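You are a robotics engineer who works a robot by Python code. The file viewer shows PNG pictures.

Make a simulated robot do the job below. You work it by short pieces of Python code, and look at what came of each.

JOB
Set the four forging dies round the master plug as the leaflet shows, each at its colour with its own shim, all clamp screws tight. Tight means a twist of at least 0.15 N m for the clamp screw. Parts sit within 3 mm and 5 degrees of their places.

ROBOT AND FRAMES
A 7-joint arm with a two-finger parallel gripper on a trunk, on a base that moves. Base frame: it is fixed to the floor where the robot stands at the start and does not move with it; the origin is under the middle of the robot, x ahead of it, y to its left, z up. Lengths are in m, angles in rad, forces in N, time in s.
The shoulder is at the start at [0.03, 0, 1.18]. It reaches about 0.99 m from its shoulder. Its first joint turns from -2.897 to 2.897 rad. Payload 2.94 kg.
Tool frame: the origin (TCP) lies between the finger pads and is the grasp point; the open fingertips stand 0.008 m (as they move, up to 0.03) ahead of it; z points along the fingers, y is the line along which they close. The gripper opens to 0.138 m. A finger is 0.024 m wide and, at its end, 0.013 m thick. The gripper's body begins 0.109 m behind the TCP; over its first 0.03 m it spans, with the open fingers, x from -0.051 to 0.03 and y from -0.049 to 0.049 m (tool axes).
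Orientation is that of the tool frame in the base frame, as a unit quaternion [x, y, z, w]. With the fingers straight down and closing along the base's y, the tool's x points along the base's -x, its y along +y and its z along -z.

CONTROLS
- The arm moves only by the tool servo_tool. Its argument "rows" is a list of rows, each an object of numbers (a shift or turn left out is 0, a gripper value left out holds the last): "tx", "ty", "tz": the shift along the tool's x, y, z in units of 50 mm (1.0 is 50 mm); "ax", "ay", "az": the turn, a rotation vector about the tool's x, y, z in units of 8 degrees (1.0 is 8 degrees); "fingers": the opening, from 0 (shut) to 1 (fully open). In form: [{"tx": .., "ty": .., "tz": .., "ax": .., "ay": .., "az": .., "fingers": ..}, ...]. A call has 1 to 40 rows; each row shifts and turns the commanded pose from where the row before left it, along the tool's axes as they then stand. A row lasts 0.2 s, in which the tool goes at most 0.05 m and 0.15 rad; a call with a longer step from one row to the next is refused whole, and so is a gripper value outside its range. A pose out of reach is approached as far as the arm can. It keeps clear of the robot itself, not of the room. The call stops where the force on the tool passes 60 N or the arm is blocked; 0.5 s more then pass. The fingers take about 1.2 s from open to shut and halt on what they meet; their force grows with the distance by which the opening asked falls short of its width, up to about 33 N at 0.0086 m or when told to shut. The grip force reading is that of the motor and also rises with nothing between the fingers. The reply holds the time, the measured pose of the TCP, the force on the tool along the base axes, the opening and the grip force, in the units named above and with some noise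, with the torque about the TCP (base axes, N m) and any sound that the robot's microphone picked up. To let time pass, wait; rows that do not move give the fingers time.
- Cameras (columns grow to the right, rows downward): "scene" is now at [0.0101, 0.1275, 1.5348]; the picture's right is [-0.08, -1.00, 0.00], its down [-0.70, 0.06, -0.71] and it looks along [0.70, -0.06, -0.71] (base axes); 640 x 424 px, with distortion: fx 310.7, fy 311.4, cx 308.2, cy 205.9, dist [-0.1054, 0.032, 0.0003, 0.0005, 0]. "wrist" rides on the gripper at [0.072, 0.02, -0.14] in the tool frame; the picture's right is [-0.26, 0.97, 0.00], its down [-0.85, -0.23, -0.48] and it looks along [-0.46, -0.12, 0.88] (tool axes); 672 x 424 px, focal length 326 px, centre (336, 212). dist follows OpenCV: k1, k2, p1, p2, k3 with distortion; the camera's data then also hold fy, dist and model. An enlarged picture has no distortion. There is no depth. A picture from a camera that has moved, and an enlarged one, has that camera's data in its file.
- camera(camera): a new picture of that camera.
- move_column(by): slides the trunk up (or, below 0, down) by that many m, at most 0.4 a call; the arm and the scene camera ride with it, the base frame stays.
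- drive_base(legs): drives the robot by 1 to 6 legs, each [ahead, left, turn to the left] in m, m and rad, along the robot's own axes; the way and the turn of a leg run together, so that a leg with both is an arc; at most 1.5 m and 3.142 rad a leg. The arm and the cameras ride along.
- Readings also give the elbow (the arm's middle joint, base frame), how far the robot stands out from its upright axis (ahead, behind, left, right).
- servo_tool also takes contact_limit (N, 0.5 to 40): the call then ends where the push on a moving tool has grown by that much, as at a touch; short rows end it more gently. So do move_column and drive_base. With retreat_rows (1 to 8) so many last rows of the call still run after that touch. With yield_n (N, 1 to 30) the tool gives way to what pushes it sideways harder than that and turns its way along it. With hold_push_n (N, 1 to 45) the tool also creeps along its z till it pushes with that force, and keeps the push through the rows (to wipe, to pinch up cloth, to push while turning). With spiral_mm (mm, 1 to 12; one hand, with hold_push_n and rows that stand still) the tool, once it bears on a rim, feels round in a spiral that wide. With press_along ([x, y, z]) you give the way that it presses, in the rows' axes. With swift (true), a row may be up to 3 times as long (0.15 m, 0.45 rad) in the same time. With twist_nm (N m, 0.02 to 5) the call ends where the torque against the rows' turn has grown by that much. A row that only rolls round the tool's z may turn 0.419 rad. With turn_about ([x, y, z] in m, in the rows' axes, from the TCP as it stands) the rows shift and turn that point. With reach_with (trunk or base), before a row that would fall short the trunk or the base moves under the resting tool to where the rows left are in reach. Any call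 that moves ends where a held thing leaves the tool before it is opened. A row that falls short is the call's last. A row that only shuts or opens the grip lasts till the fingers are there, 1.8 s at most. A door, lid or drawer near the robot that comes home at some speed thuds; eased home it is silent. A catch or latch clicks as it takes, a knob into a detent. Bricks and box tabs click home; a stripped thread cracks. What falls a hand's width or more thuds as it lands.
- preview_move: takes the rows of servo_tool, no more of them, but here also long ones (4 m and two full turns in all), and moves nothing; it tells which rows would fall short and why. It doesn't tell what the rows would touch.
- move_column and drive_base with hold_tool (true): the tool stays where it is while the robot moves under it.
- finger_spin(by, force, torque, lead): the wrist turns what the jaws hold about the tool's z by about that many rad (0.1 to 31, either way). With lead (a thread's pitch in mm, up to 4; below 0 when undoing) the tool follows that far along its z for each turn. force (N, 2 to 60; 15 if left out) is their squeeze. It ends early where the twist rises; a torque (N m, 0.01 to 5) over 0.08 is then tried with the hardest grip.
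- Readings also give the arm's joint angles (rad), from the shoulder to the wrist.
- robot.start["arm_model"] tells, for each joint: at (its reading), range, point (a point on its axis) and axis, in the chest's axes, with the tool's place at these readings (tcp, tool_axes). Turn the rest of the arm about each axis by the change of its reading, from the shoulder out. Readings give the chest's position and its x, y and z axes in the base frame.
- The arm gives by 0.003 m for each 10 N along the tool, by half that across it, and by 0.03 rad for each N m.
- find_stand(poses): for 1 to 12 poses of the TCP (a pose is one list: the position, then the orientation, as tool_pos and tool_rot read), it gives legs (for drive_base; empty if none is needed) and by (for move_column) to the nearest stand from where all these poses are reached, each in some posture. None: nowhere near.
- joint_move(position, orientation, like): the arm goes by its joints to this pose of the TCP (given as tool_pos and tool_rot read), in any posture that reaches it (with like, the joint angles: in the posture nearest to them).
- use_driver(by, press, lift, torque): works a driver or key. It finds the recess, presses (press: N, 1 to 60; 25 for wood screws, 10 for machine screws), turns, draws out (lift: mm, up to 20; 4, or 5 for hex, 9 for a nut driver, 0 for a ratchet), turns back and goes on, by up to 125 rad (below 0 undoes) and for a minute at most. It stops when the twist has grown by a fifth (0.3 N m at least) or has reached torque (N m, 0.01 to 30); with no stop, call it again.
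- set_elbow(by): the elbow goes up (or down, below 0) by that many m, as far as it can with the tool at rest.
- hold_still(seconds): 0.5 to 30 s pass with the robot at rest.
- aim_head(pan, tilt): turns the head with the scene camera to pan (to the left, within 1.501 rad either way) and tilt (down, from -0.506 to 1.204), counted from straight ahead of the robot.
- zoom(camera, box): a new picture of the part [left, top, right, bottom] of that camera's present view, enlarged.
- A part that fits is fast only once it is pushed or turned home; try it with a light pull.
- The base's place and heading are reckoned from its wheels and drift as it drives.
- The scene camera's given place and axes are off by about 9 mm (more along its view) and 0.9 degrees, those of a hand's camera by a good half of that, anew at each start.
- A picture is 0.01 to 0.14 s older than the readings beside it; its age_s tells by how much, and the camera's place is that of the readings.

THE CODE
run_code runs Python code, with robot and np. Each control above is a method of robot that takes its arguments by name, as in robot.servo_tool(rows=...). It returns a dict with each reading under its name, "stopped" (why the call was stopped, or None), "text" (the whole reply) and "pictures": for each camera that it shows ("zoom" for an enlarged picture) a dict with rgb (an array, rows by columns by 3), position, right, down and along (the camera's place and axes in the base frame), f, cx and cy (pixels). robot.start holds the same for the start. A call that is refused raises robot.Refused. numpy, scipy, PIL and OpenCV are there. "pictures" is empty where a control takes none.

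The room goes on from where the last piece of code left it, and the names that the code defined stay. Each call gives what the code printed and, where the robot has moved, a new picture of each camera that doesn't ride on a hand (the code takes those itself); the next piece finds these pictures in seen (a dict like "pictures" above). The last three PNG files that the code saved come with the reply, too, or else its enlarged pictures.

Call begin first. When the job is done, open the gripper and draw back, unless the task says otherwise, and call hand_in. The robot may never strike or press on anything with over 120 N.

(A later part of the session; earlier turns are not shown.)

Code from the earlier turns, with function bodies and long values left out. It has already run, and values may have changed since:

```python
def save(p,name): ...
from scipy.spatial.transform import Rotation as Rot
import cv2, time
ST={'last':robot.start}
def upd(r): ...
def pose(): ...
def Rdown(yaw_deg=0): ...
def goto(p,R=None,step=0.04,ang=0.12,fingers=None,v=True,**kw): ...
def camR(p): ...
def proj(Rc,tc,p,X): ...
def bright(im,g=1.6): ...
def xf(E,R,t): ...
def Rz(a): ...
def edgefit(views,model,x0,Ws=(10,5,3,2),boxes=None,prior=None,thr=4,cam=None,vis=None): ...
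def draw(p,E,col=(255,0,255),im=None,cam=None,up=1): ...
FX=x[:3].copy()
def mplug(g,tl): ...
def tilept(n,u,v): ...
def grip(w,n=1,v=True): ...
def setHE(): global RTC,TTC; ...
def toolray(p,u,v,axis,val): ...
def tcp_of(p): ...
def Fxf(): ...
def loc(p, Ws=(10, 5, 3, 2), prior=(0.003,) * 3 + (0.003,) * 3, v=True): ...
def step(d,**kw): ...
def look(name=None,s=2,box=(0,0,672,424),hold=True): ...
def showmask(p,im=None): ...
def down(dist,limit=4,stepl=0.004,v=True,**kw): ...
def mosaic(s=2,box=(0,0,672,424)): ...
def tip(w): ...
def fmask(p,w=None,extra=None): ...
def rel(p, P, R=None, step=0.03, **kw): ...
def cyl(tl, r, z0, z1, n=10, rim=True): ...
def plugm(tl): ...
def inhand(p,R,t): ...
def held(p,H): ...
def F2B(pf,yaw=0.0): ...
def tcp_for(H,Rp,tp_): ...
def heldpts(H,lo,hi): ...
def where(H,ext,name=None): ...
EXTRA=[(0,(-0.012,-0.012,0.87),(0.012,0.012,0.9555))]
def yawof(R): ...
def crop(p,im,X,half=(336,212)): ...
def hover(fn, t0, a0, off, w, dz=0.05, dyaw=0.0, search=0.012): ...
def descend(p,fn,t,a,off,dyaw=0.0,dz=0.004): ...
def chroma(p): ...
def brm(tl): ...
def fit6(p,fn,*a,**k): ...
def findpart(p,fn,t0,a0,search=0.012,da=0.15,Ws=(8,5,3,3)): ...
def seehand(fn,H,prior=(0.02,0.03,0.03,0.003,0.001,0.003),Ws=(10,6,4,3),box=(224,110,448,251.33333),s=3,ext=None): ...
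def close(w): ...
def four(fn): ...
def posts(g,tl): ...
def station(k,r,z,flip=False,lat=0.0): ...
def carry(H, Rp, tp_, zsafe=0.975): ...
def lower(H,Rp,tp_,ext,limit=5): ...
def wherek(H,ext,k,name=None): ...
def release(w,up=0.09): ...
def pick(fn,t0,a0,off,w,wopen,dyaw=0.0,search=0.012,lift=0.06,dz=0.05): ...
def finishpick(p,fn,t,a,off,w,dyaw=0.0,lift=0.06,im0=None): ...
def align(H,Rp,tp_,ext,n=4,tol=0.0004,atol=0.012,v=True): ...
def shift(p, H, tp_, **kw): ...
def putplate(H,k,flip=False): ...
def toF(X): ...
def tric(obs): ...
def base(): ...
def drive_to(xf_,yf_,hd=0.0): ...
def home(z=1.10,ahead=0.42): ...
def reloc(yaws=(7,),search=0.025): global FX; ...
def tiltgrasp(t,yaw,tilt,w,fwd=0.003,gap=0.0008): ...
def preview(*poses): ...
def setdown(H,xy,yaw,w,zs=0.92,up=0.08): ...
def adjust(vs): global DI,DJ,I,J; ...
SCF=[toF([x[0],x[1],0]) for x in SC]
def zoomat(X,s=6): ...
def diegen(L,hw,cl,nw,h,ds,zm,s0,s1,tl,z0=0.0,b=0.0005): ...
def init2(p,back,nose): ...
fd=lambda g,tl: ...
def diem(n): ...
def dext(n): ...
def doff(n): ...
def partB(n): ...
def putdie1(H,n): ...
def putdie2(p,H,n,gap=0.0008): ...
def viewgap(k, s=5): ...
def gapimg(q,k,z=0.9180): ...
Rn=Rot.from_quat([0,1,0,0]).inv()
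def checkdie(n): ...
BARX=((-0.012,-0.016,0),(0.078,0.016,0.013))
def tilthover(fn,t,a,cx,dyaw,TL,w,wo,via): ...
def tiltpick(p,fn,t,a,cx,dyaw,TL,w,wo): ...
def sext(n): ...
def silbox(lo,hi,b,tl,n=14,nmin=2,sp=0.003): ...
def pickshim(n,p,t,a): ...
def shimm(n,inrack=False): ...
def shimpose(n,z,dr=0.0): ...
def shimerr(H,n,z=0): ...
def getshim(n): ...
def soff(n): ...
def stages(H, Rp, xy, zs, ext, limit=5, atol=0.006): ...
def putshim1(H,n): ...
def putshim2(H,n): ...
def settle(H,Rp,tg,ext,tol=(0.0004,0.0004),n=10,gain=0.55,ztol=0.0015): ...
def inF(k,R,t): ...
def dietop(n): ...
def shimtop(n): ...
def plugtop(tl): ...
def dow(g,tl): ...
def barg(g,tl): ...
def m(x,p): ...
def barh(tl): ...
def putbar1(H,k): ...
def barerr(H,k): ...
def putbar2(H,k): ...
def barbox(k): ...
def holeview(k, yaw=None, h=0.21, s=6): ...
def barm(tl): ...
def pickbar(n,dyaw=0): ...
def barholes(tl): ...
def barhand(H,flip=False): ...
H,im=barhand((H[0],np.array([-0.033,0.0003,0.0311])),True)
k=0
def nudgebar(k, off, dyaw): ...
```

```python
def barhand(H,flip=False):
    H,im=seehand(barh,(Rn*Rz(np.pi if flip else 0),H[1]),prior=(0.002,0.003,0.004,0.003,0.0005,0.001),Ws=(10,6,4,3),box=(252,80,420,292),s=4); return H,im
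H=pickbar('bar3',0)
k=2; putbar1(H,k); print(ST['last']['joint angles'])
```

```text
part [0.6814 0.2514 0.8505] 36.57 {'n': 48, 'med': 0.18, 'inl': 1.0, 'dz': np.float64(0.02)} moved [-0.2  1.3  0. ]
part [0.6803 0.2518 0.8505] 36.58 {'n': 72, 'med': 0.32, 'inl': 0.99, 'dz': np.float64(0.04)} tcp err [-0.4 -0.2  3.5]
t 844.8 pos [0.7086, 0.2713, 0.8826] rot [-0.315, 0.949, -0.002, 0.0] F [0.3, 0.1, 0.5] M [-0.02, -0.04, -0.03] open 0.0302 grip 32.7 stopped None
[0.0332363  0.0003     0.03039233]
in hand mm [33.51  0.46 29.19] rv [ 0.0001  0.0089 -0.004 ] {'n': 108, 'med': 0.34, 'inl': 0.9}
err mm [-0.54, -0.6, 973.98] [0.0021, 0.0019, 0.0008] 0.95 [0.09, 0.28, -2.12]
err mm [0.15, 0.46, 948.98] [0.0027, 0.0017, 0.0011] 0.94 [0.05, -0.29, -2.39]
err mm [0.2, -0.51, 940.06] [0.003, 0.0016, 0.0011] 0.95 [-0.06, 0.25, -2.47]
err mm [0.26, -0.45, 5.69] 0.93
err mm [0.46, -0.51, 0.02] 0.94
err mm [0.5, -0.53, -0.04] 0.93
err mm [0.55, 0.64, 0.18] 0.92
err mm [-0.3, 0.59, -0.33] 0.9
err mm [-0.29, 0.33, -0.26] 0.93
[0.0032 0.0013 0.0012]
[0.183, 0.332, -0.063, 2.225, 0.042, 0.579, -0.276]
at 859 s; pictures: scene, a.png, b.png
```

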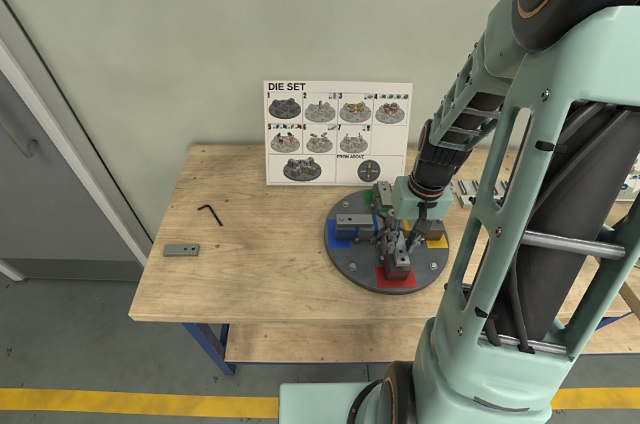

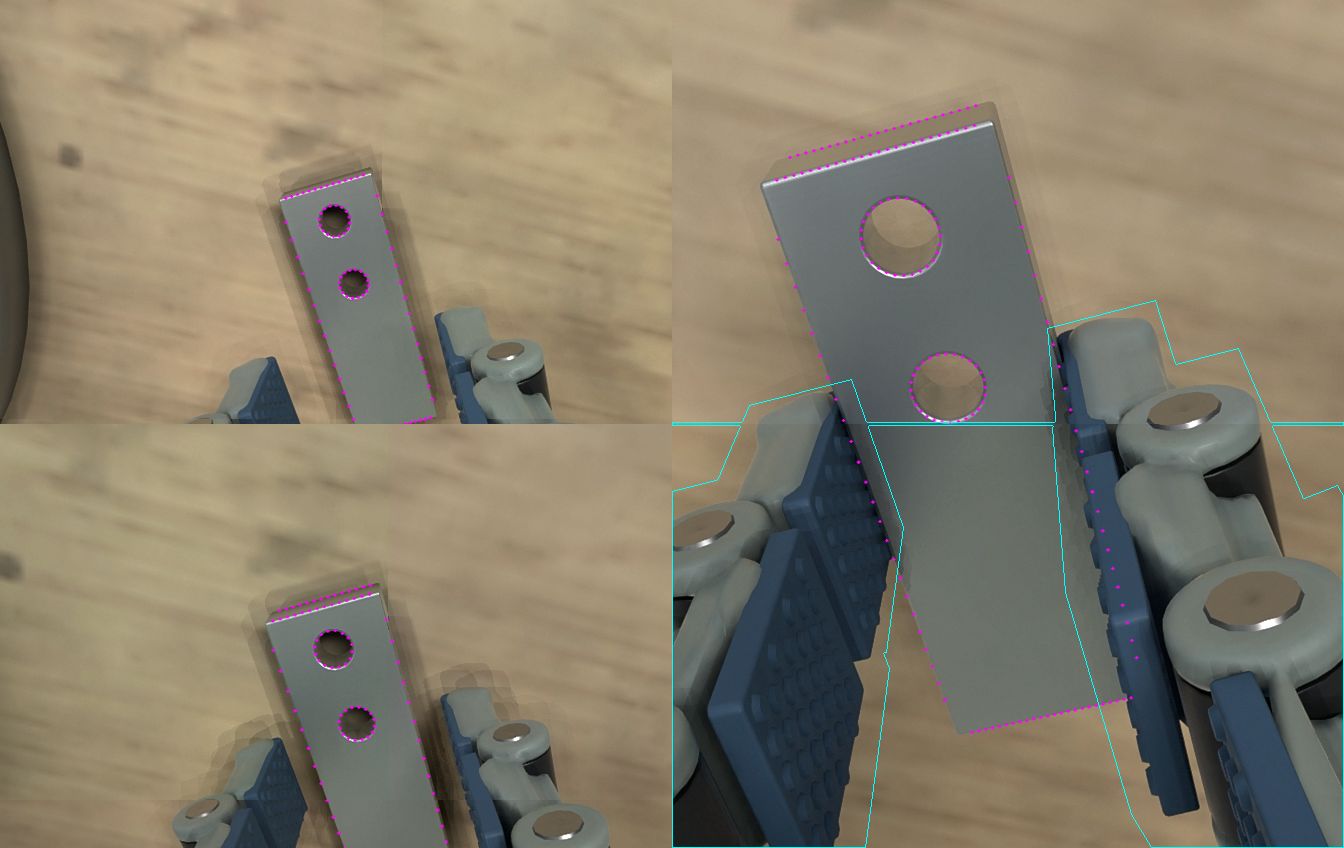

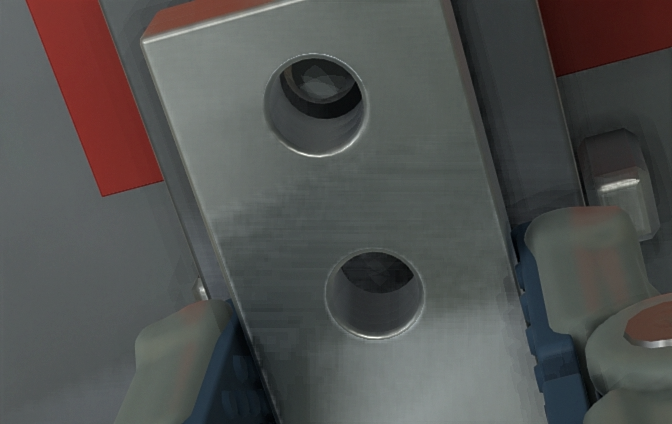

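```python
def putbar2(H,k,zexp=0.9185):
    r=down(0.010,limit=4,stepl=0.002,v=False); print(r['stopped']); p,e,e2=barerr(H,k)
    assert e[2]<0.927
    r=down(0.009,limit=4,stepl=0.001,v=False); print(r['stopped']); p,e,e2=barerr(H,k)
    # correct the depth along the view ray from the height of contact
    dz=e[2]-0.9189; print('depth error',dz*1000); assert abs(dz)<0.003
    c_=H[0].apply([0.0105,0,0.012])+H[1]; ray_=(c_-TTC)/(c_-TTC)[2]; H=(H[0],H[1]+ray_*dz*np.array([1,0,1]))
    p,e,ok=settle(H,*station(k,0.125,0.9196,True),BARX,tol=(0.00035,0.0003),ztol=0.0008,n=10)
    q=zoomat(held(p,H)[1]+held(p,H)[0].apply([0.012,0,0.01]),5); save(bright(q['rgb'],1.2),'a.png')
    release(0.040,0.10); EXTRA.append(barbox(k))
putbar2(H,k); save(holeview(k),'b.png')
```

```text
None
dowel hole [0.14, 0.53, 924.81] screw hole [0.14, 0.54] [0.0019, 0.0012, 0.0004] 0.9 [0.35, -0.66, -1.93]
stopped in row 9: the force on the tool changed by as much as was asked; the commanded pose now lies on the row's line, as far along as the tool got
dowel hole [0.1, -0.56, 919.63] screw hole [0.1, -0.55] [0.0022, 0.0015, 0.0007] 0.95 [0.38, 0.08, -1.91]
depth error 0.7299732964166639
err mm [0.38, -0.41, -0.72] 0.9
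err mm [0.37, -0.47, -0.65] 0.95
err mm [0.42, 0.47, -0.45] 0.96
err mm [0.4, 0.6, -0.44] 0.93
err mm [0.1, -0.08, -0.08] 0.94
bar 2 dowel hole [ 0.4  -0.36  0.2 ] screw hole [ 0.4  -0.26  0.25] [ 0.0002 -0.0022  0.0047] {'n': 88, 'med': 0.23, 'inl': 0.86} cam off [  1.3  -1.6 209.9]
at 873 s; pictures: scene, a.png, b.png
```

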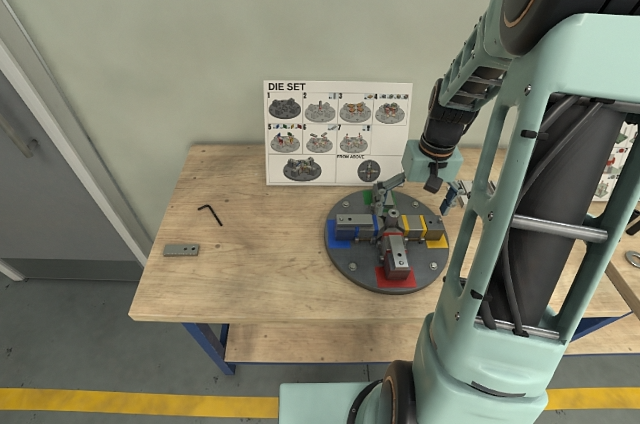

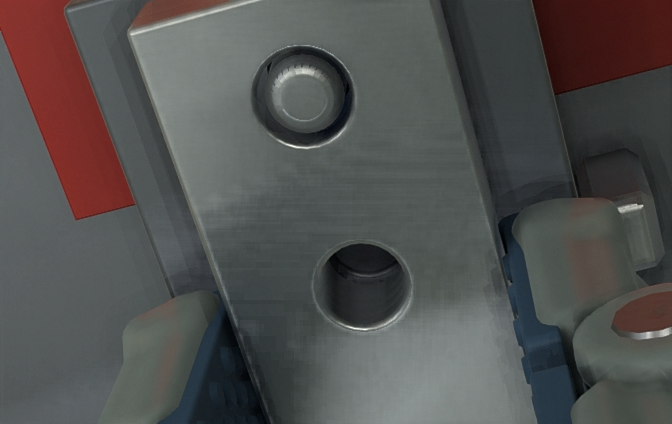

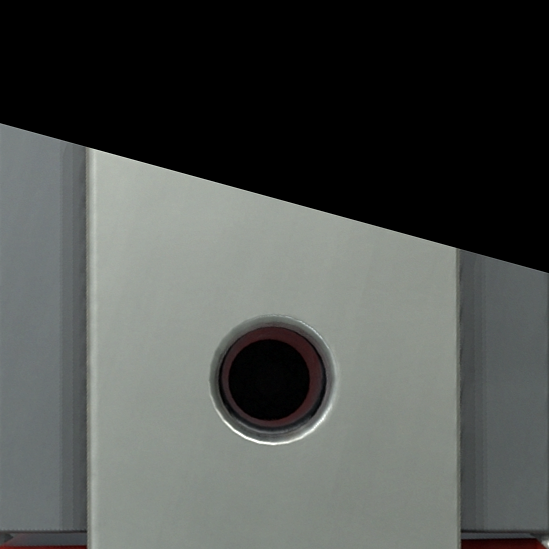

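```python
goto(F2B([-0.04,0.3,1.04])[1],Rdown(50),v=False)
H=pickbar('bar1',0)
k=3; putbar1(H,k); print(ST['last']['joint angles'])
```

```text
part [0.6585 0.4864 0.8505] 98.92 {'n': 87, 'med': 0.45, 'inl': 0.99, 'dz': np.float64(-0.02)} moved [0.1 0.3 0. ]
part [0.6583 0.4882 0.8505] 98.85 {'n': 66, 'med': 0.11, 'inl': 0.91, 'dz': np.float64(0.07)} tcp err [0.4 0.8 4.2]
t 883.7 pos [0.6524, 0.5199, 0.8806] rot [0.762, -0.648, 0.001, 0.0] F [0.3, -0.2, -0.4] M [0.06, 0.02, 0.02] open 0.0298 grip 33.1 stopped None
[0.03181825 0.0003     0.03040963]
in hand mm [30.9  -0.11 33.7 ] rv [-0.0006  0.0036 -0.0029] {'n': 62, 'med': 0.25, 'inl': 0.76}
err mm [-0.04, 0.81, 975.65] [-0.0007, -0.0043, -0.0055] 0.96 [-0.02, 0.16, -1.6]
err mm [-0.34, -0.46, 951.02] [-0.0003, -0.0044, 0.0035] 0.96 [0.42, -0.43, -2.1]
err mm [-0.44, 0.11, 939.21] [-0.001, 0.0042, 0.0035] 0.97 [0.0, 0.25, -2.92]
err mm [-0.47, 0.11, 4.76] 0.98
err mm [-0.42, 0.02, 0.77] 0.94
err mm [-0.48, -0.17, -0.11] 0.93
err mm [0.47, 0.78, 0.16] 0.94
err mm [-0.01, -0.01, -0.57] 0.93
[-0.0011  0.0042  0.0035]
[0.588, 0.578, 0.264, 1.805, -0.201, 0.792, -1.794]
at 901 s; pictures: scene, a.png, b.png
```

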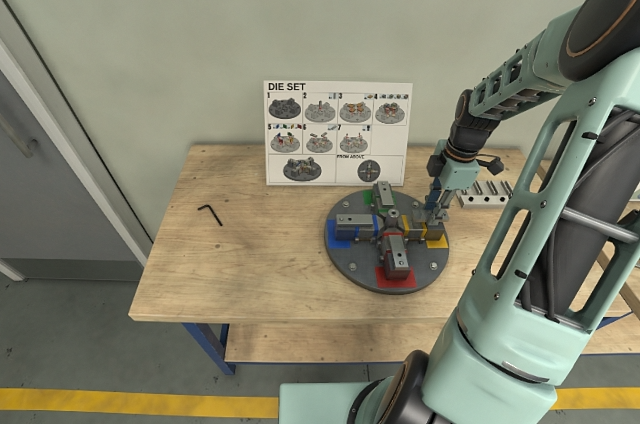

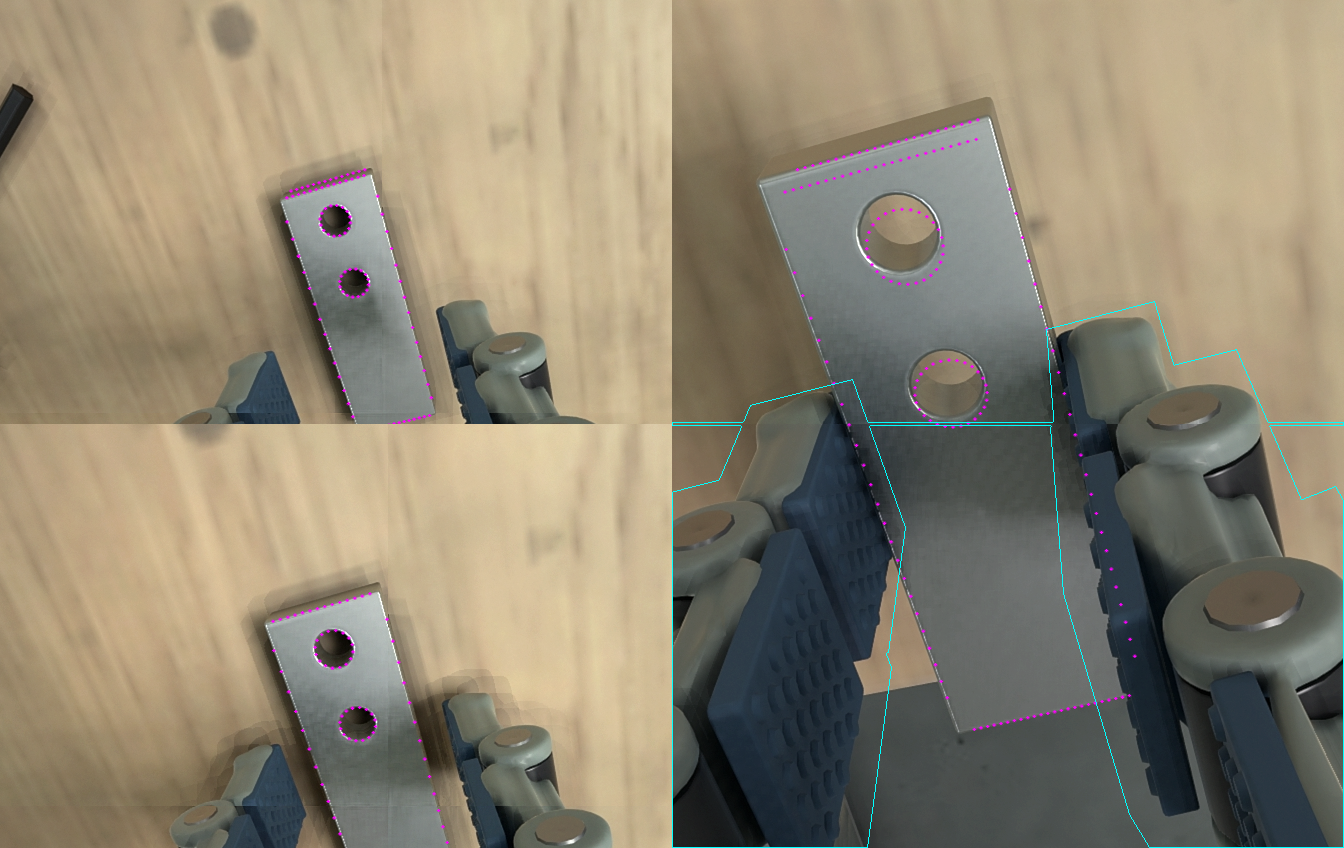

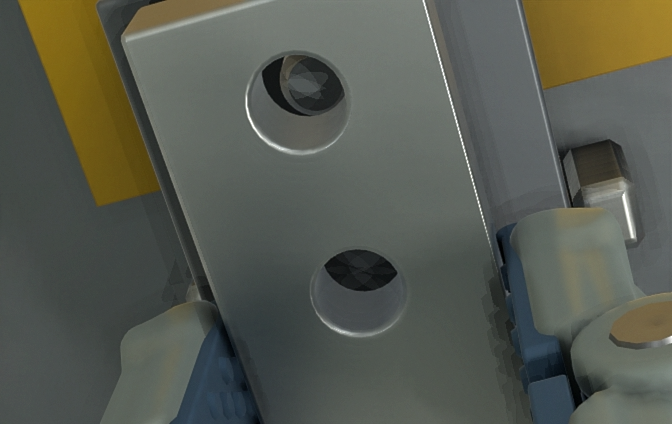

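```python
H,im=barhand((H[0],np.array([0.0338,0.0003,0.0301]))); save(im,'a.png')
Rp,tg=station(k,0.125,0.9345,True)
p,e,ok=settle(H,Rp,tg,BARX,tol=(0.0004,0.0004),ztol=0.001)
q=zoomat(held(p,H)[1]+Rp.apply([0.012,0,0.01]),5); save(bright(q['rgb'],1.2),'b.png')
```

```text
in hand mm [34.06  0.24 29.03] rv [ 0.0005  0.0059 -0.0003] {'n': 103, 'med': 0.34, 'inl': 0.69}
err mm [-3.27, 0.16, 4.31] 0.93
err mm [-0.86, 0.41, 1.1] 0.93
err mm [-0.9, 0.34, 0.35] 0.92
err mm [0.1, 0.26, 0.59] 0.94
at 905 s; pictures: scene, a.png, b.png
```

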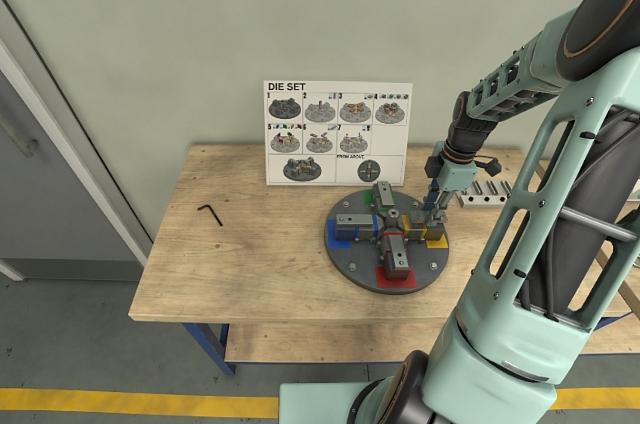

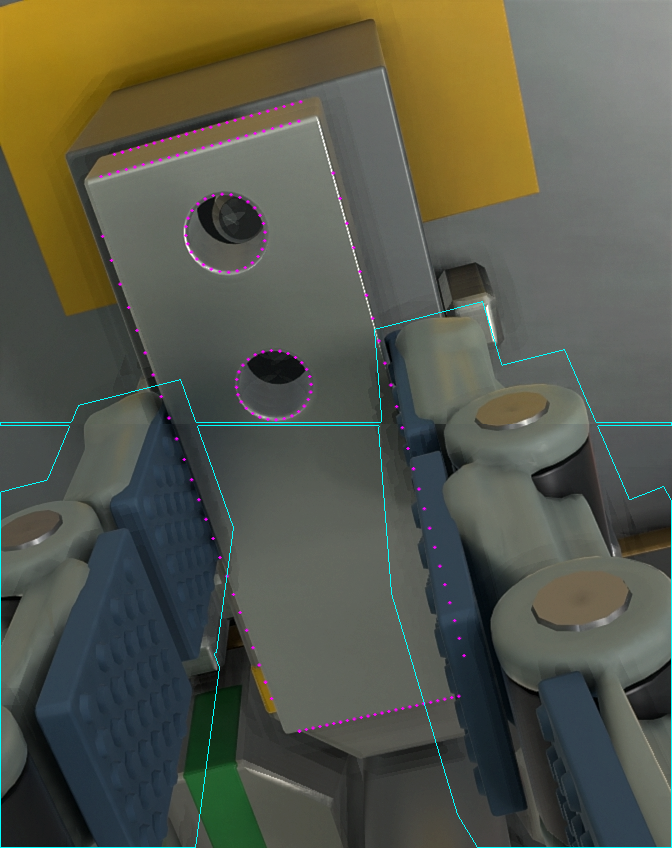

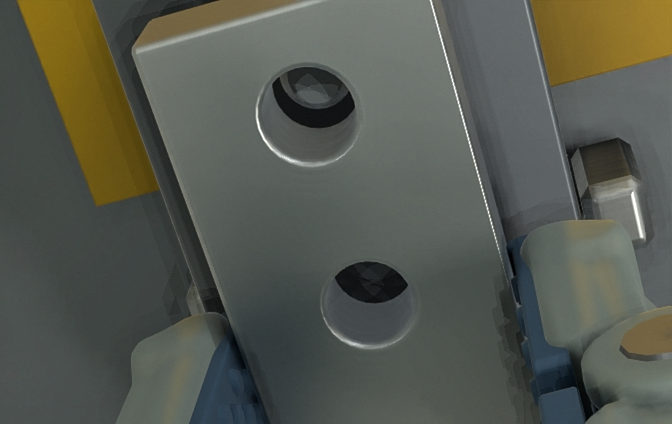

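```python
putbar2(H,k); save(holeview(k),'b.png')
```

```text
None
dowel hole [0.4, 0.0, 924.77] screw hole [0.4, 0.12] [-0.0063, 0.0039, 0.0058] 0.89 [0.58, -2.43, -1.46]
stopped in row 8: the force on the tool changed by as much as was asked; the commanded pose now lies on the row's line, as far along as the tool got
dowel hole [0.43, -0.38, 919.31] screw hole [0.43, -0.27] [-0.0029, 0.0046, 0.0054] 0.93 [-0.3, -0.11, -2.52]
depth error 0.40949862201578036
err mm [0.52, -0.37, -0.63] 0.94
err mm [0.46, 0.46, -0.35] 0.9
err mm [0.42, -0.4, -0.16] 0.93
err mm [0.4, -0.4, -0.18] 0.92
err mm [-0.65, 0.17, 0.27] 0.94
err mm [-0.67, 0.18, 0.27] 0.92
err mm [0.25, 0.13, 0.39] 0.94
bar 3 dowel hole [0.12 0.23 0.65] screw hole [0.12 0.15 0.63] [-0.0006  0.001  -0.0038] {'n': 119, 'med': 0.46, 'inl': 0.73} cam off [  2.4  -2.6 208.3]
at 922 s; pictures: scene, a.png, b.png
```

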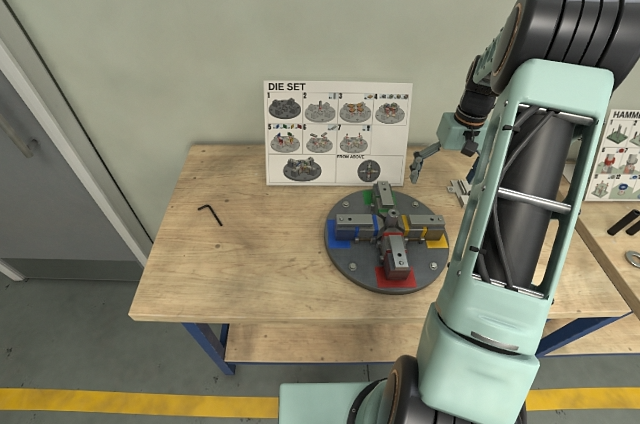

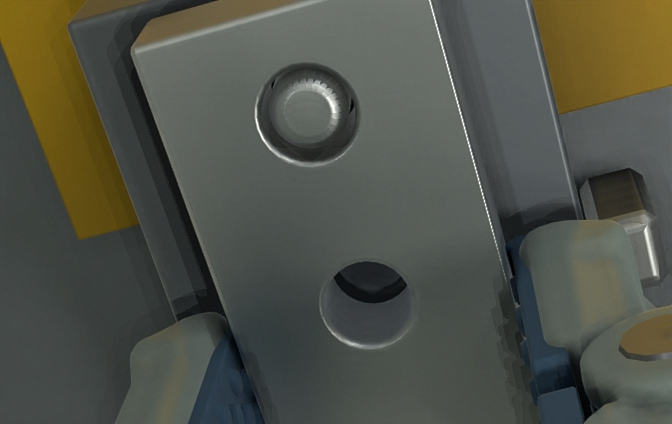

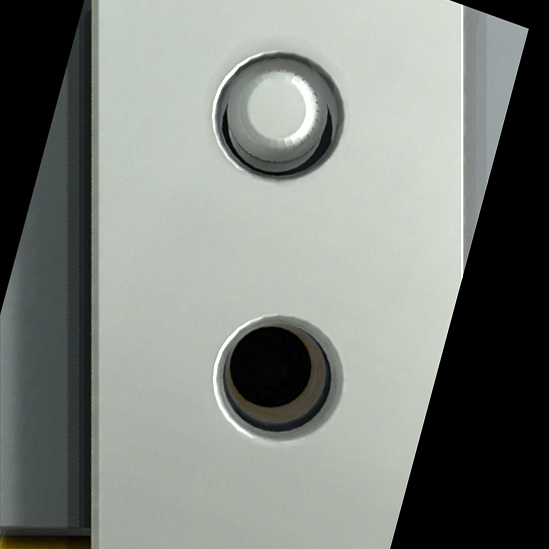

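```python
home(1.09); drive_to(-0.486,-0.20)
p=reloc((7,-30)); print('robot in F',toF(np.r_[base()[0],0]).round(3),ST['last']['joint angles'])
def arc(tl,r,z,far,n=14,span=1.25,tag=1):
    a=np.arctan2(tl[1],tl[0])+(np.pi if far else 0)+np.linspace(-span,span,n); return np.c_[r*np.cos(a),r*np.sin(a),np.full(n,z),-np.sin(a),np.cos(a),np.zeros(n),np.full(n,tag)]
def headm(tl):  # origin under the head
    return np.vstack([cyl(tl,0.0064,0.0005,0.007,5,rim=False),arc(tl,0.0063,0.0002,False,18),arc(tl,0.0061,0.0078,True,18)])
SOFF=np.array([0,0,0.0015+tip(0.013)])
ZS=0.8707
def zbox(p_,X,s):
    u,v=proj(p_['Rc'],p_['tc'],dict(f=326.4,cx=336,cy=212),X)[0]; w,h=672/s,424/s
    u=np.clip(u,w/2,672-w/2); v=np.clip(v,h/2,424-h/2); return (u-w/2,v-h/2,u+w/2,v+h/2)
def findhead(t0,s=4,Ws=(12,8,5,3)):
    upd(robot.hold_still(seconds=0.5)); q=zoomat(np.array(t0)+[0,0,0.004],s); q['tp']=np.array(ST['last']['tool_pos'])
    t,a,info,E=findpart(q,headm,t0,0.0,0.003,0.0); return q,t,info,showmask(q,draw(q,E))
i=0; t0=F2B([SCF[i][0],SCF[i][1],ZS])[1]; R=Rdown(np.degrees(FX[2]))
goto(t0+SOFF+[0,0,0.12],R,fingers=0.026/0.138,v=False); goto(t0+SOFF+[0,0,0.02],R)
q,t,info,im=findhead(t0); print(toF(t),info,(tcp_of(q)[0]-t-SOFF)*1000); save(im,'a.png')
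```

```text
drive [-0.003 -0.287  0.   ] None head pan, tilt: [0.0, 0.85]
robot in F [-0.488 -0.205  0.   ] 0.12451623285558668
fixture moved by [-2.7  3.5  0.2] {'n': 451, 'med': 0.71, 'inl': 0.65}
loc [-1.02 -1.39  0.32 -0.4   0.54  0.19] {'n': 208, 'med': 0.13, 'inl': 0.93}
robot in F [-0.486 -0.209  0.   ] [-0.518, 0.424, 0.115, 1.742, -0.061, 0.976, 1.302]
t 936.3 pos [0.9117, -0.2602, 0.9215] rot [-0.059, 0.998, -0.004, 0.001] F [-0.6, 0.5, -0.1] M [-0.02, 0.01, 0.01] open 0.0261 grip 0.1 stopped None
[ 0.12236683 -0.27519982  0.8707    ] {'n': 28, 'med': 0.95, 'inl': 0.5, 'dz': np.float64(0.02)} [-0.95428493  1.06840733 22.69459897]
at 937 s; pictures: scene, a.png
```

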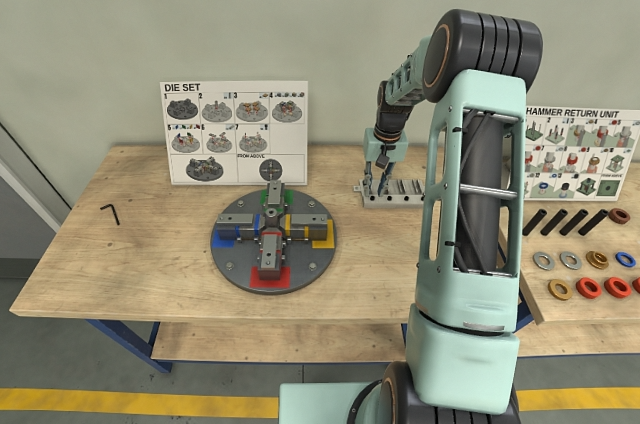

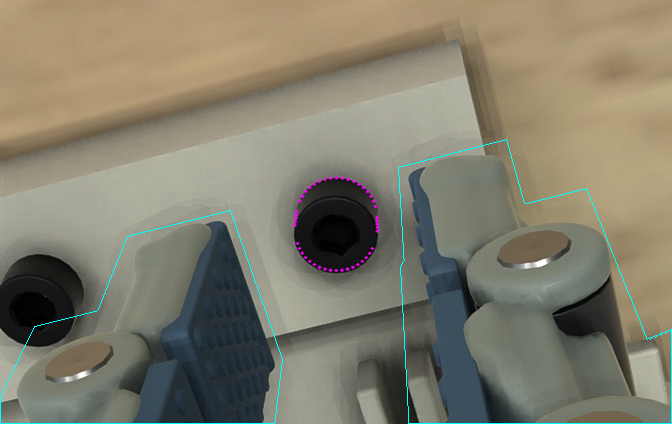

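```python
def headm(tl):
    return np.vstack([cyl(tl,0.0065,0.0005,0.007,5,rim=False),arc(tl,0.0064,0.0002,False,18),arc(tl,0.00625,0.0079,True,18)])
def pickscrew(i):
    t0=F2B([SCF[i][0],SCF[i][1],ZS])[1]; R=Rdown(np.degrees(FX[2]))
    c0=pose()[0]
    if np.hypot(*(c0-t0)[:2])>0.02:
        goto([c0[0],c0[1],max(c0[2],1.02)],v=False); goto(t0+SOFF+[0,0,0.12],R,fingers=0.026/0.138,v=False); goto(t0+SOFF+[0,0,0.02],R,v=False)
    q,t,info,im=findhead(t0); rel(q,t+SOFF+[0,0,0.005],R,contact_limit=4); grip(0.020,v=False)
    for j in range(8):
        q,t,info,im=findhead(t); e=tcp_of(q)[0]-t-SOFF; ea=(tcp_of(q)[1]*R.inv()).as_rotvec(); print((R.inv().apply(e)*1000).round(2),ea.round(4),info)
        if np.hypot(*e[:2])<0.0006 and abs(e[2]-0.0002)<0.0006: break
        rel(q,tcp_of(q)[0]-e*np.where(abs(e)>0.002,0.9,0.55),contact_limit=3)
    H=inhand(q,Rz(FX[2]),t); H=(Rn,np.array([H[1][0],0.0002,H[1][2]])); print('head in hand',H[1]*1000)
    r=grip(0.0); assert abs(r['opening']-0.013)<0.0015
    goto(pose()[0]+[0,0,0.03],step=0.005,contact_limit=6); goto(pose()[0]+[0,0,0.03],v=False)
    return H,im
H,im=pickscrew(0)
q=look(s=6,box=(280,140,392,210.6667)); save(np.hstack([im,bright(q['rgb'],1.5)]),'a.png')
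```

```text
[-0.69  0.88 -4.69] [ 0.0017 -0.0016 -0.0012] {'n': 35, 'med': 0.57, 'inl': 0.89, 'dz': np.float64(0.05)}
[-0.17 -0.33  0.37] [ 0.0019  0.0006 -0.0034] {'n': 24, 'med': 0.2, 'inl': 0.88, 'dz': np.float64(0.01)}
head in hand [ 0.16098836  0.2        28.29424033]
t 941.3 pos [0.913, -0.2621, 0.9003] rot [-0.058, 0.998, 0.001, 0.0] F [0.9, -0.3, 1.1] M [-0.03, -0.04, -0.02] open 0.0117 grip 32.6 stopped None
t 943.2 pos [0.9129, -0.2623, 0.93] rot [-0.058, 0.998, 0.001, 0.0] F [0.8, 0.4, 0.7] M [0.0, -0.03, -0.03] open 0.0117 grip 32.9 stopped None
at 944 s; pictures: scene, a.png
```

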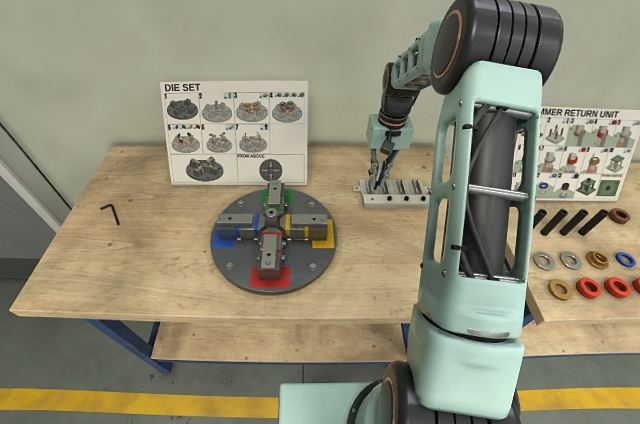

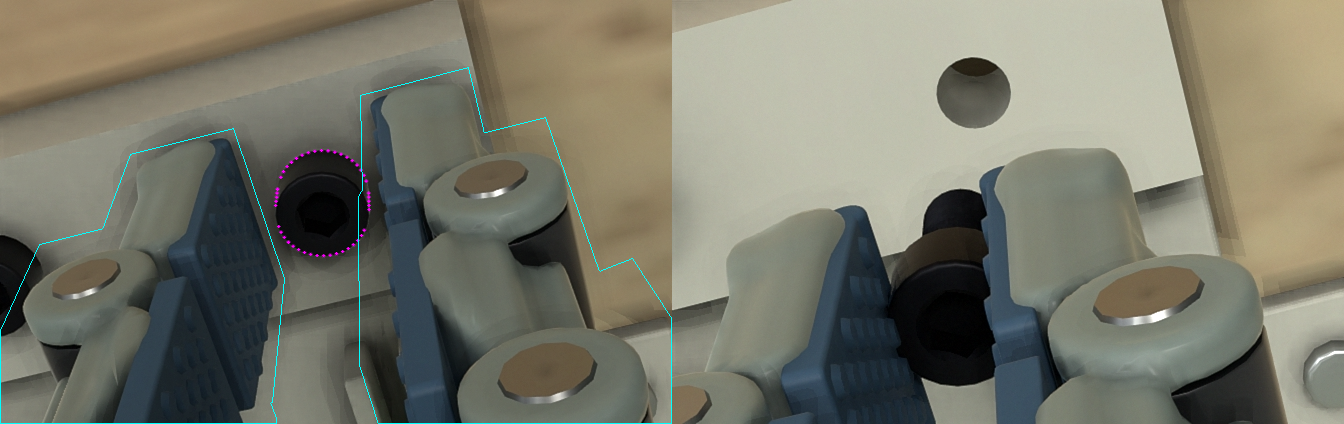

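```python
def screwg(g,tl):
    L=g[0]; sh=np.vstack([cyl(tl,0.004,-L+0.001,-0.010,5,rim=False),arc(tl,0.0037,-L+0.0002,False,20,1.1)])
    return np.vstack([sh,arc(tl,0.00625,0.0079,True,18,0.9),arc(tl,0.0064,0.0002,False,10,0.8)])
print(toolray(q,965-672,189,0,0.0037+H[1][0])*1000)
a0,Ra=tcp_of(q); q['mask'][:]=255
def m(x,p):
    R=Ra*Rn*Rot.from_rotvec([x[0],x[1],0]); t=a0+Ra.apply(x[2:5]); return xf(screwg(x[5:],R.inv().apply(p['tc']-t)),R,t)
x,info=edgefit([q],m,[0,0,*H[1],0.018],Ws=(12,8,5,3),prior=[0.002,0.002,0.001,0.0003,0.0001,0.005]); print((x*1000).round(2),info)
im=draw(q,m(x,q))
goto(F2B([-0.1,-0.16,1.15])[1],Rdown(7))
S=robot.camera(camera='scene')['pictures']['scene']; X=pose()[0]-[0,0,0.03]; Y=camR(S).inv().apply(X-S['position']); u,v=cv2.projectPoints(Y[None],np.zeros(3),np.zeros(3),np.array([[S['f'],0,S['cx']],[0,S['fy'],S['cy']],[0,0,1]]),np.array(S['dist']))[0][0,0]
z_=robot.zoom(camera='scene',box=[u-40,v-26,u+40,v+27])['pictures']['zoom']; save(np.hstack([im,cv2.resize(z_['rgb'],(672,424))]),'a.png')
```

```text
[ 3.86098836  1.78541072 44.899427  ]
[ 0.2   0.06  0.61  0.39 28.28 16.43] {'n': 34, 'med': 0.22, 'inl': 0.88}
t 947.1 pos [0.6821, -0.1739, 1.1454] rot [-0.059, 0.998, 0.0, 0.0] F [0.1, -0.9, -0.8] M [0.0, 0.0, -0.02] open 0.0117 grip 32.7 stopped None
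at 947 s; pictures: scene, a.png
```

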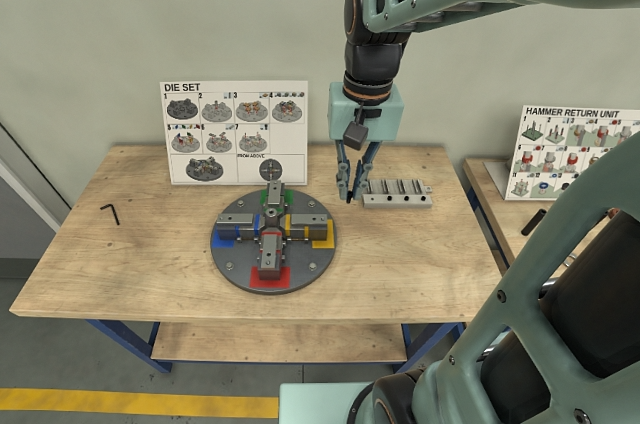

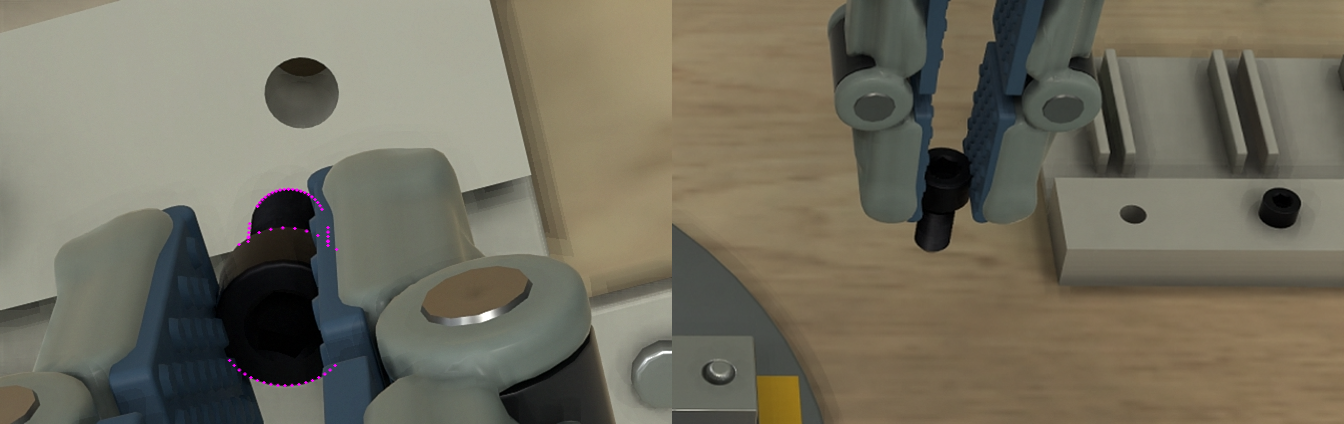

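```python
H=(Rn,np.array([0.0005,0.00035,0.0283])); SX=((-0.007,-0.007,-0.019),(0.007,0.007,0.008))
def screwpose(k,z,yaw=0.0): return F2B(Rz(k*np.pi/2).apply([0.104,0,z]),np.radians(yaw))
def putscrew1(H,k,yaw=0):
    Rp,tg=screwpose(k,0.952,yaw)
    carry(H,Rp,tg,zsafe=0.995)
    p,e=stages(H,Rp,tg,[0.97,0.958],SX,atol=0.004)
    p,e,ok=settle(H,Rp,tg,SX,tol=(0.00035,0.00035),ztol=0.001)
    q=zoomat(held(p,H)[1]-[0,0,0.01],6); save(bright(q['rgb'],1.3),'b.png'); print((held(p,H)[0]*Rp.inv()).as_rotvec().round(4),ST['last']['joint angles']); return ok
k=3; putscrew1(H,k)
```

```text
err mm [0.24, 1.66, 999.4] [0.0028, -0.0007, -0.0009] 0.93 [0.23, -0.22, -0.01]
err mm [-0.28, -0.27, 968.92] [0.004, -0.0006, -0.0005] 0.91 [-0.3, 0.0, -0.07]
err mm [0.74, 0.78, 957.67] [0.0046, -0.0014, -0.0011] 0.89 [0.09, 0.05, -0.36]
err mm [0.73, 0.75, 5.7] 0.91
err mm [0.69, 0.7, 0.55] 0.94
err mm [0.75, 0.74, 0.54] 0.91
err mm [-0.22, -0.35, 0.55] 0.93
[ 0.0042 -0.0011 -0.001 ] [-0.257, 0.489, -0.045, 1.885, 0.033, 0.766, 0.201]
at 956 s; pictures: scene, b.png
```

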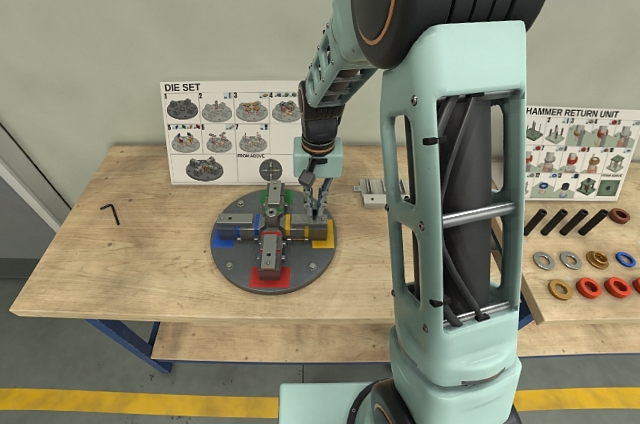

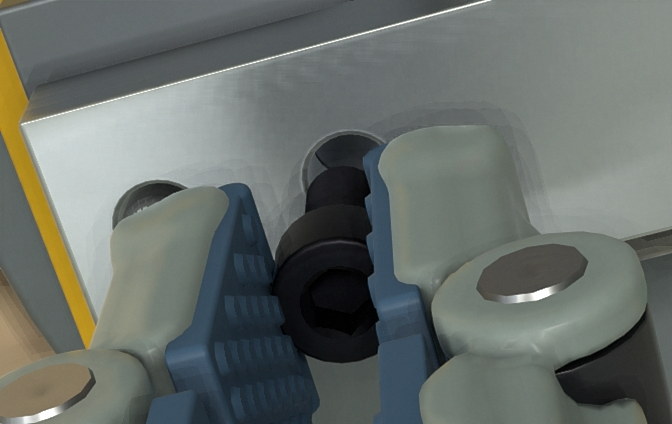

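```python
def screwerr(H,k):
    Rp,tg=screwpose(k,0); p=look(); fmask(p,extra=heldpts(H,*SX)); x,info=loc(p,v=False); Rh,th=held(p,H); e=Rp.inv().apply(th-tg)
    print('screw',(e*1000).round(2).tolist(),'lean',Rh.apply([0,0,1])[:2].round(4),info['inl'],'F',ST['last'].get('mean force'),'M',ST['last']['moment']); return p,e
r=down(0.011,limit=3,stepl=0.002,v=False); print(r['stopped']); p,e=screwerr(H,k)
if not r['stopped']:
    r=down(0.010,limit=3,stepl=0.001,v=False); print(r['stopped']); p,e=screwerr(H,k)
q=zoomat(held(p,H)[1],6); save(bright(q['rgb'],1.3),'b.png')
```

```text
None
screw [-0.76, -0.89, 941.11] lean [-0.0017 -0.0035] 0.92 F [-0.07, 0.09, -0.13] M [0.01, -0.02, 0.0]
stopped in row 6: the force on the tool changed by as much as was asked; the commanded pose now lies on the row's line, as far along as the tool got
screw [-0.63, 0.49, 937.66] lean [-0.0016 -0.004 ] 1.0 F [0.06, 0.6, 0.14] M [0.02, 0.01, -0.01]
at 961 s; pictures: scene, b.png
```

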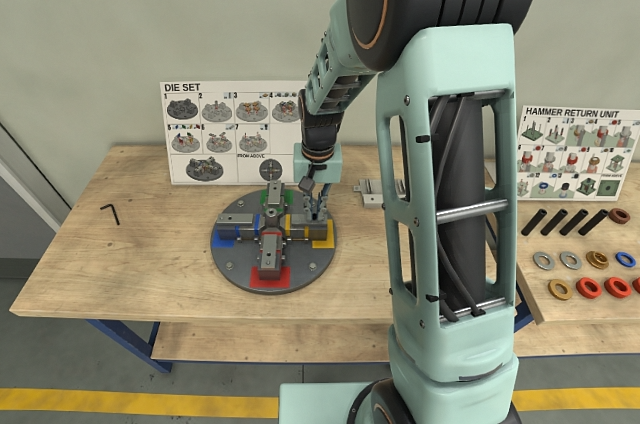

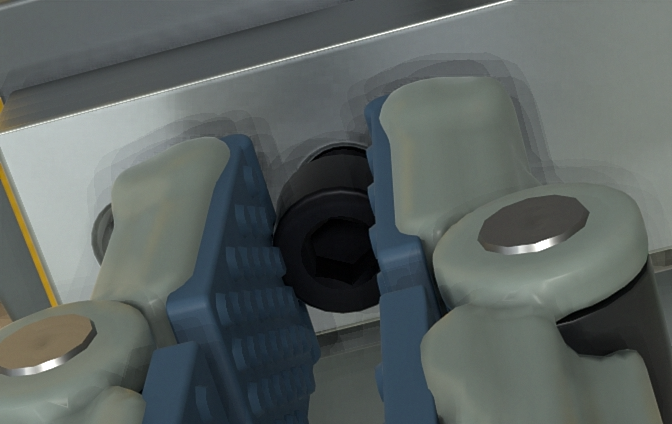

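```python
p,e,ok=settle(H,*screwpose(k,0.9382),SX,tol=(0.0003,0.0003),ztol=0.001)
r=down(0.005,limit=3,stepl=0.001,v=False); print(r['stopped']); p,e=screwerr(H,k)
q=zoomat(held(p,H)[1],6); save(bright(q['rgb'],1.3),'b.png')
```

```text
err mm [-0.63, 0.48, -0.51] 0.96
err mm [-0.67, 0.27, -0.35] 0.99
err mm [-0.65, 0.26, -0.45] 0.96
err mm [-0.63, 0.31, -0.48] 0.99
err mm [-0.63, 0.45, -0.48] 0.95
err mm [-0.68, 0.21, -0.25] 0.93
err mm [-0.65, 0.27, -0.41] 0.96
err mm [-0.63, 0.37, -0.46] 0.97
err mm [-0.36, 0.02, 0.76] 0.9
err mm [-0.41, -0.14, 1.02] 0.9
err mm [-0.27, 0.22, -0.37] 0.92
stopped in row 4: the force on the tool changed by as much as was asked; the commanded pose now lies on the row's line, as far along as the tool got
screw [-0.39, -0.09, 937.96] lean [ 0.0095 -0.0021] 0.9 F [-3.35, 2.32, 1.0] M [0.06, 0.09, -0.03]
at 973 s; pictures: scene, b.png
```

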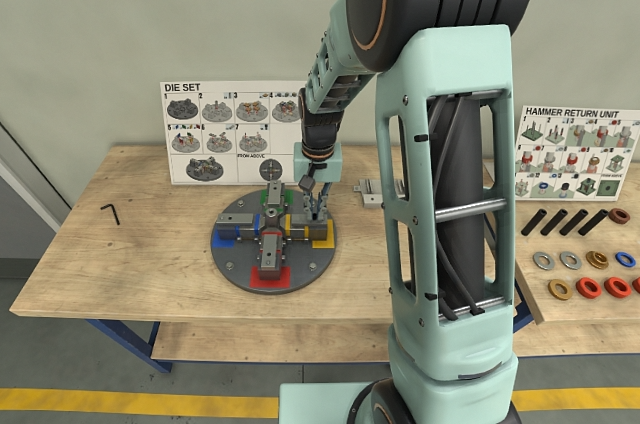

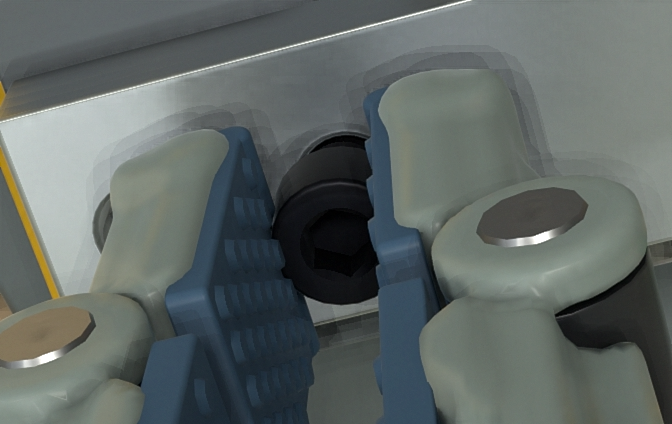

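```python
H=(Rn,np.array([-0.0001,0.0,0.0283]))
def relax(n=5,tol=0.9):
    for i in range(n):
        r=upd(robot.hold_still(seconds=1.0)); F=np.array(r['mean force']); print('F',F,r['moment'])
        if np.hypot(*F[:2])<tol: break
        step([F[0]*0.00025,F[1]*0.00025,0])
relax()
p,e=screwerr(H,k)
r=upd(robot.finger_spin(by=6.3,force=15,lead=1.25)); print(r['text'])
q=look(s=6,box=(280,140,392,210.6667)); save(bright(q['rgb'],1.3),'b.png')
```

```text
F [-3.76  2.24  0.85] [0.02, 0.1, 0.02]
F [-3.85  2.58  0.78] [0.09, 0.08, -0.01]
F [-2.4   0.62  0.5 ] [0.01, 0.05, 0.02]
F [-0.51  0.37 -0.17] [0.0, 0.0, 0.0]
screw [0.32, -0.04, 937.74] lean [ 0.0044 -0.0001] 0.94 F [-0.71, 0.55, -0.13] M [0.02, 0.01, 0.01]
time_s: 994.8
tool_pos: [0.7724, -0.1055, 0.9651]
tool_rot: [0.999, 0.05, -0.003, -0.002]
contact_force: [-0.2, -0.1, -0.6]
mean force: [-0.19, 0.18, -0.15]
moment: [0.0, 0.0, 0.04]
opening: 0.0184
grip_force: 0.1
joint angles: [-0.812, 0.66, -0.766, 1.885, 0.607, 0.85, 2.896]
elbow: [0.4943, -0.0849, 1.4485]
trunk travel left (down, up): [-0.4, 0.054]
robot x, y, heading: [0.303, -0.2705, 0.122]
stands out: [0.584, 0.283, 0.283, 0.283]
chest position: [0.3024, -0.2673, 1.1796]
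chest axes: [[0.9923, 0.1241, 0.0], [-0.1241, 0.9923, 0.0], [0.0, 0.0, 1.0]]
head pan, tilt: [0.0, 0.85]
fingers rolled: 6.301
strokes: 3
at 995 s; pictures: scene, b.png
```

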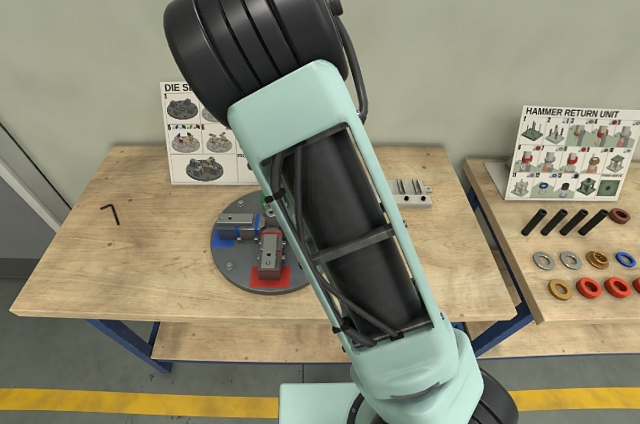

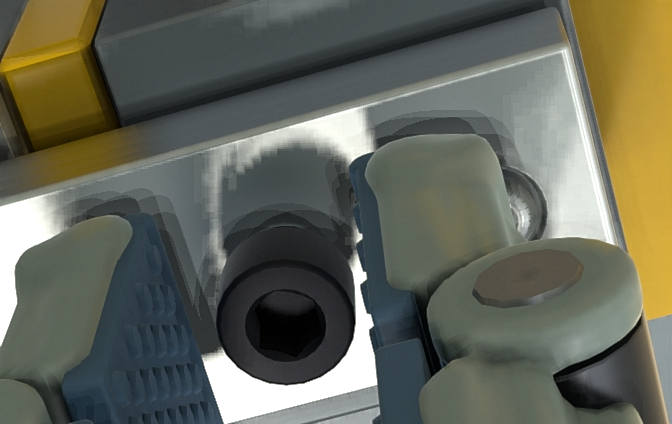

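```python
def headz(k,z0,save_=True):
    p=look(); loc(p,v=False); Rp,tg=screwpose(k,z0); q=zoomat(tg+[0,0,0.004],6); q['Rc'],q['tc']=p['Rc'],p['tc']
    best=None
    for dz in (-0.002,-0.001,0,0.001,0.002):
        R,t,info,E=fit6(q,headm,Rz(0),tg+[0,0,dz],prior=(1e-4,1e-4,1e-4,0.00002,0.00002,0.01),Ws=(6,4,3))
        if best is None or info['n']*info['inl']>best[2]['n']*best[2]['inl']: best=(R,t,info,E)
    R,t,info,E=best; a,Ra=tcp_of(p)
    print('under head z',round(t[2]*1000,2),info,'| head in tool',(Ra.inv().apply(t-a)*1000).round(2),'tip z',round((a[2]-tip(0.0117))*1000,2),'lean',Ra.apply([0,0,1])[:2].round(4))
    if save_: save(showmask(q,draw(q,E)),'b.png')
    return p,t[2]
p,z=headz(k,0.9365)
```

```text
under head z 934.68 {'n': 23, 'med': 0.85, 'inl': 0.52} | head in tool [-0.46  0.08 30.64] tip z 938.33 lean [-0.0056  0.004 ]
at 996 s; pictures: scene, b.png
```

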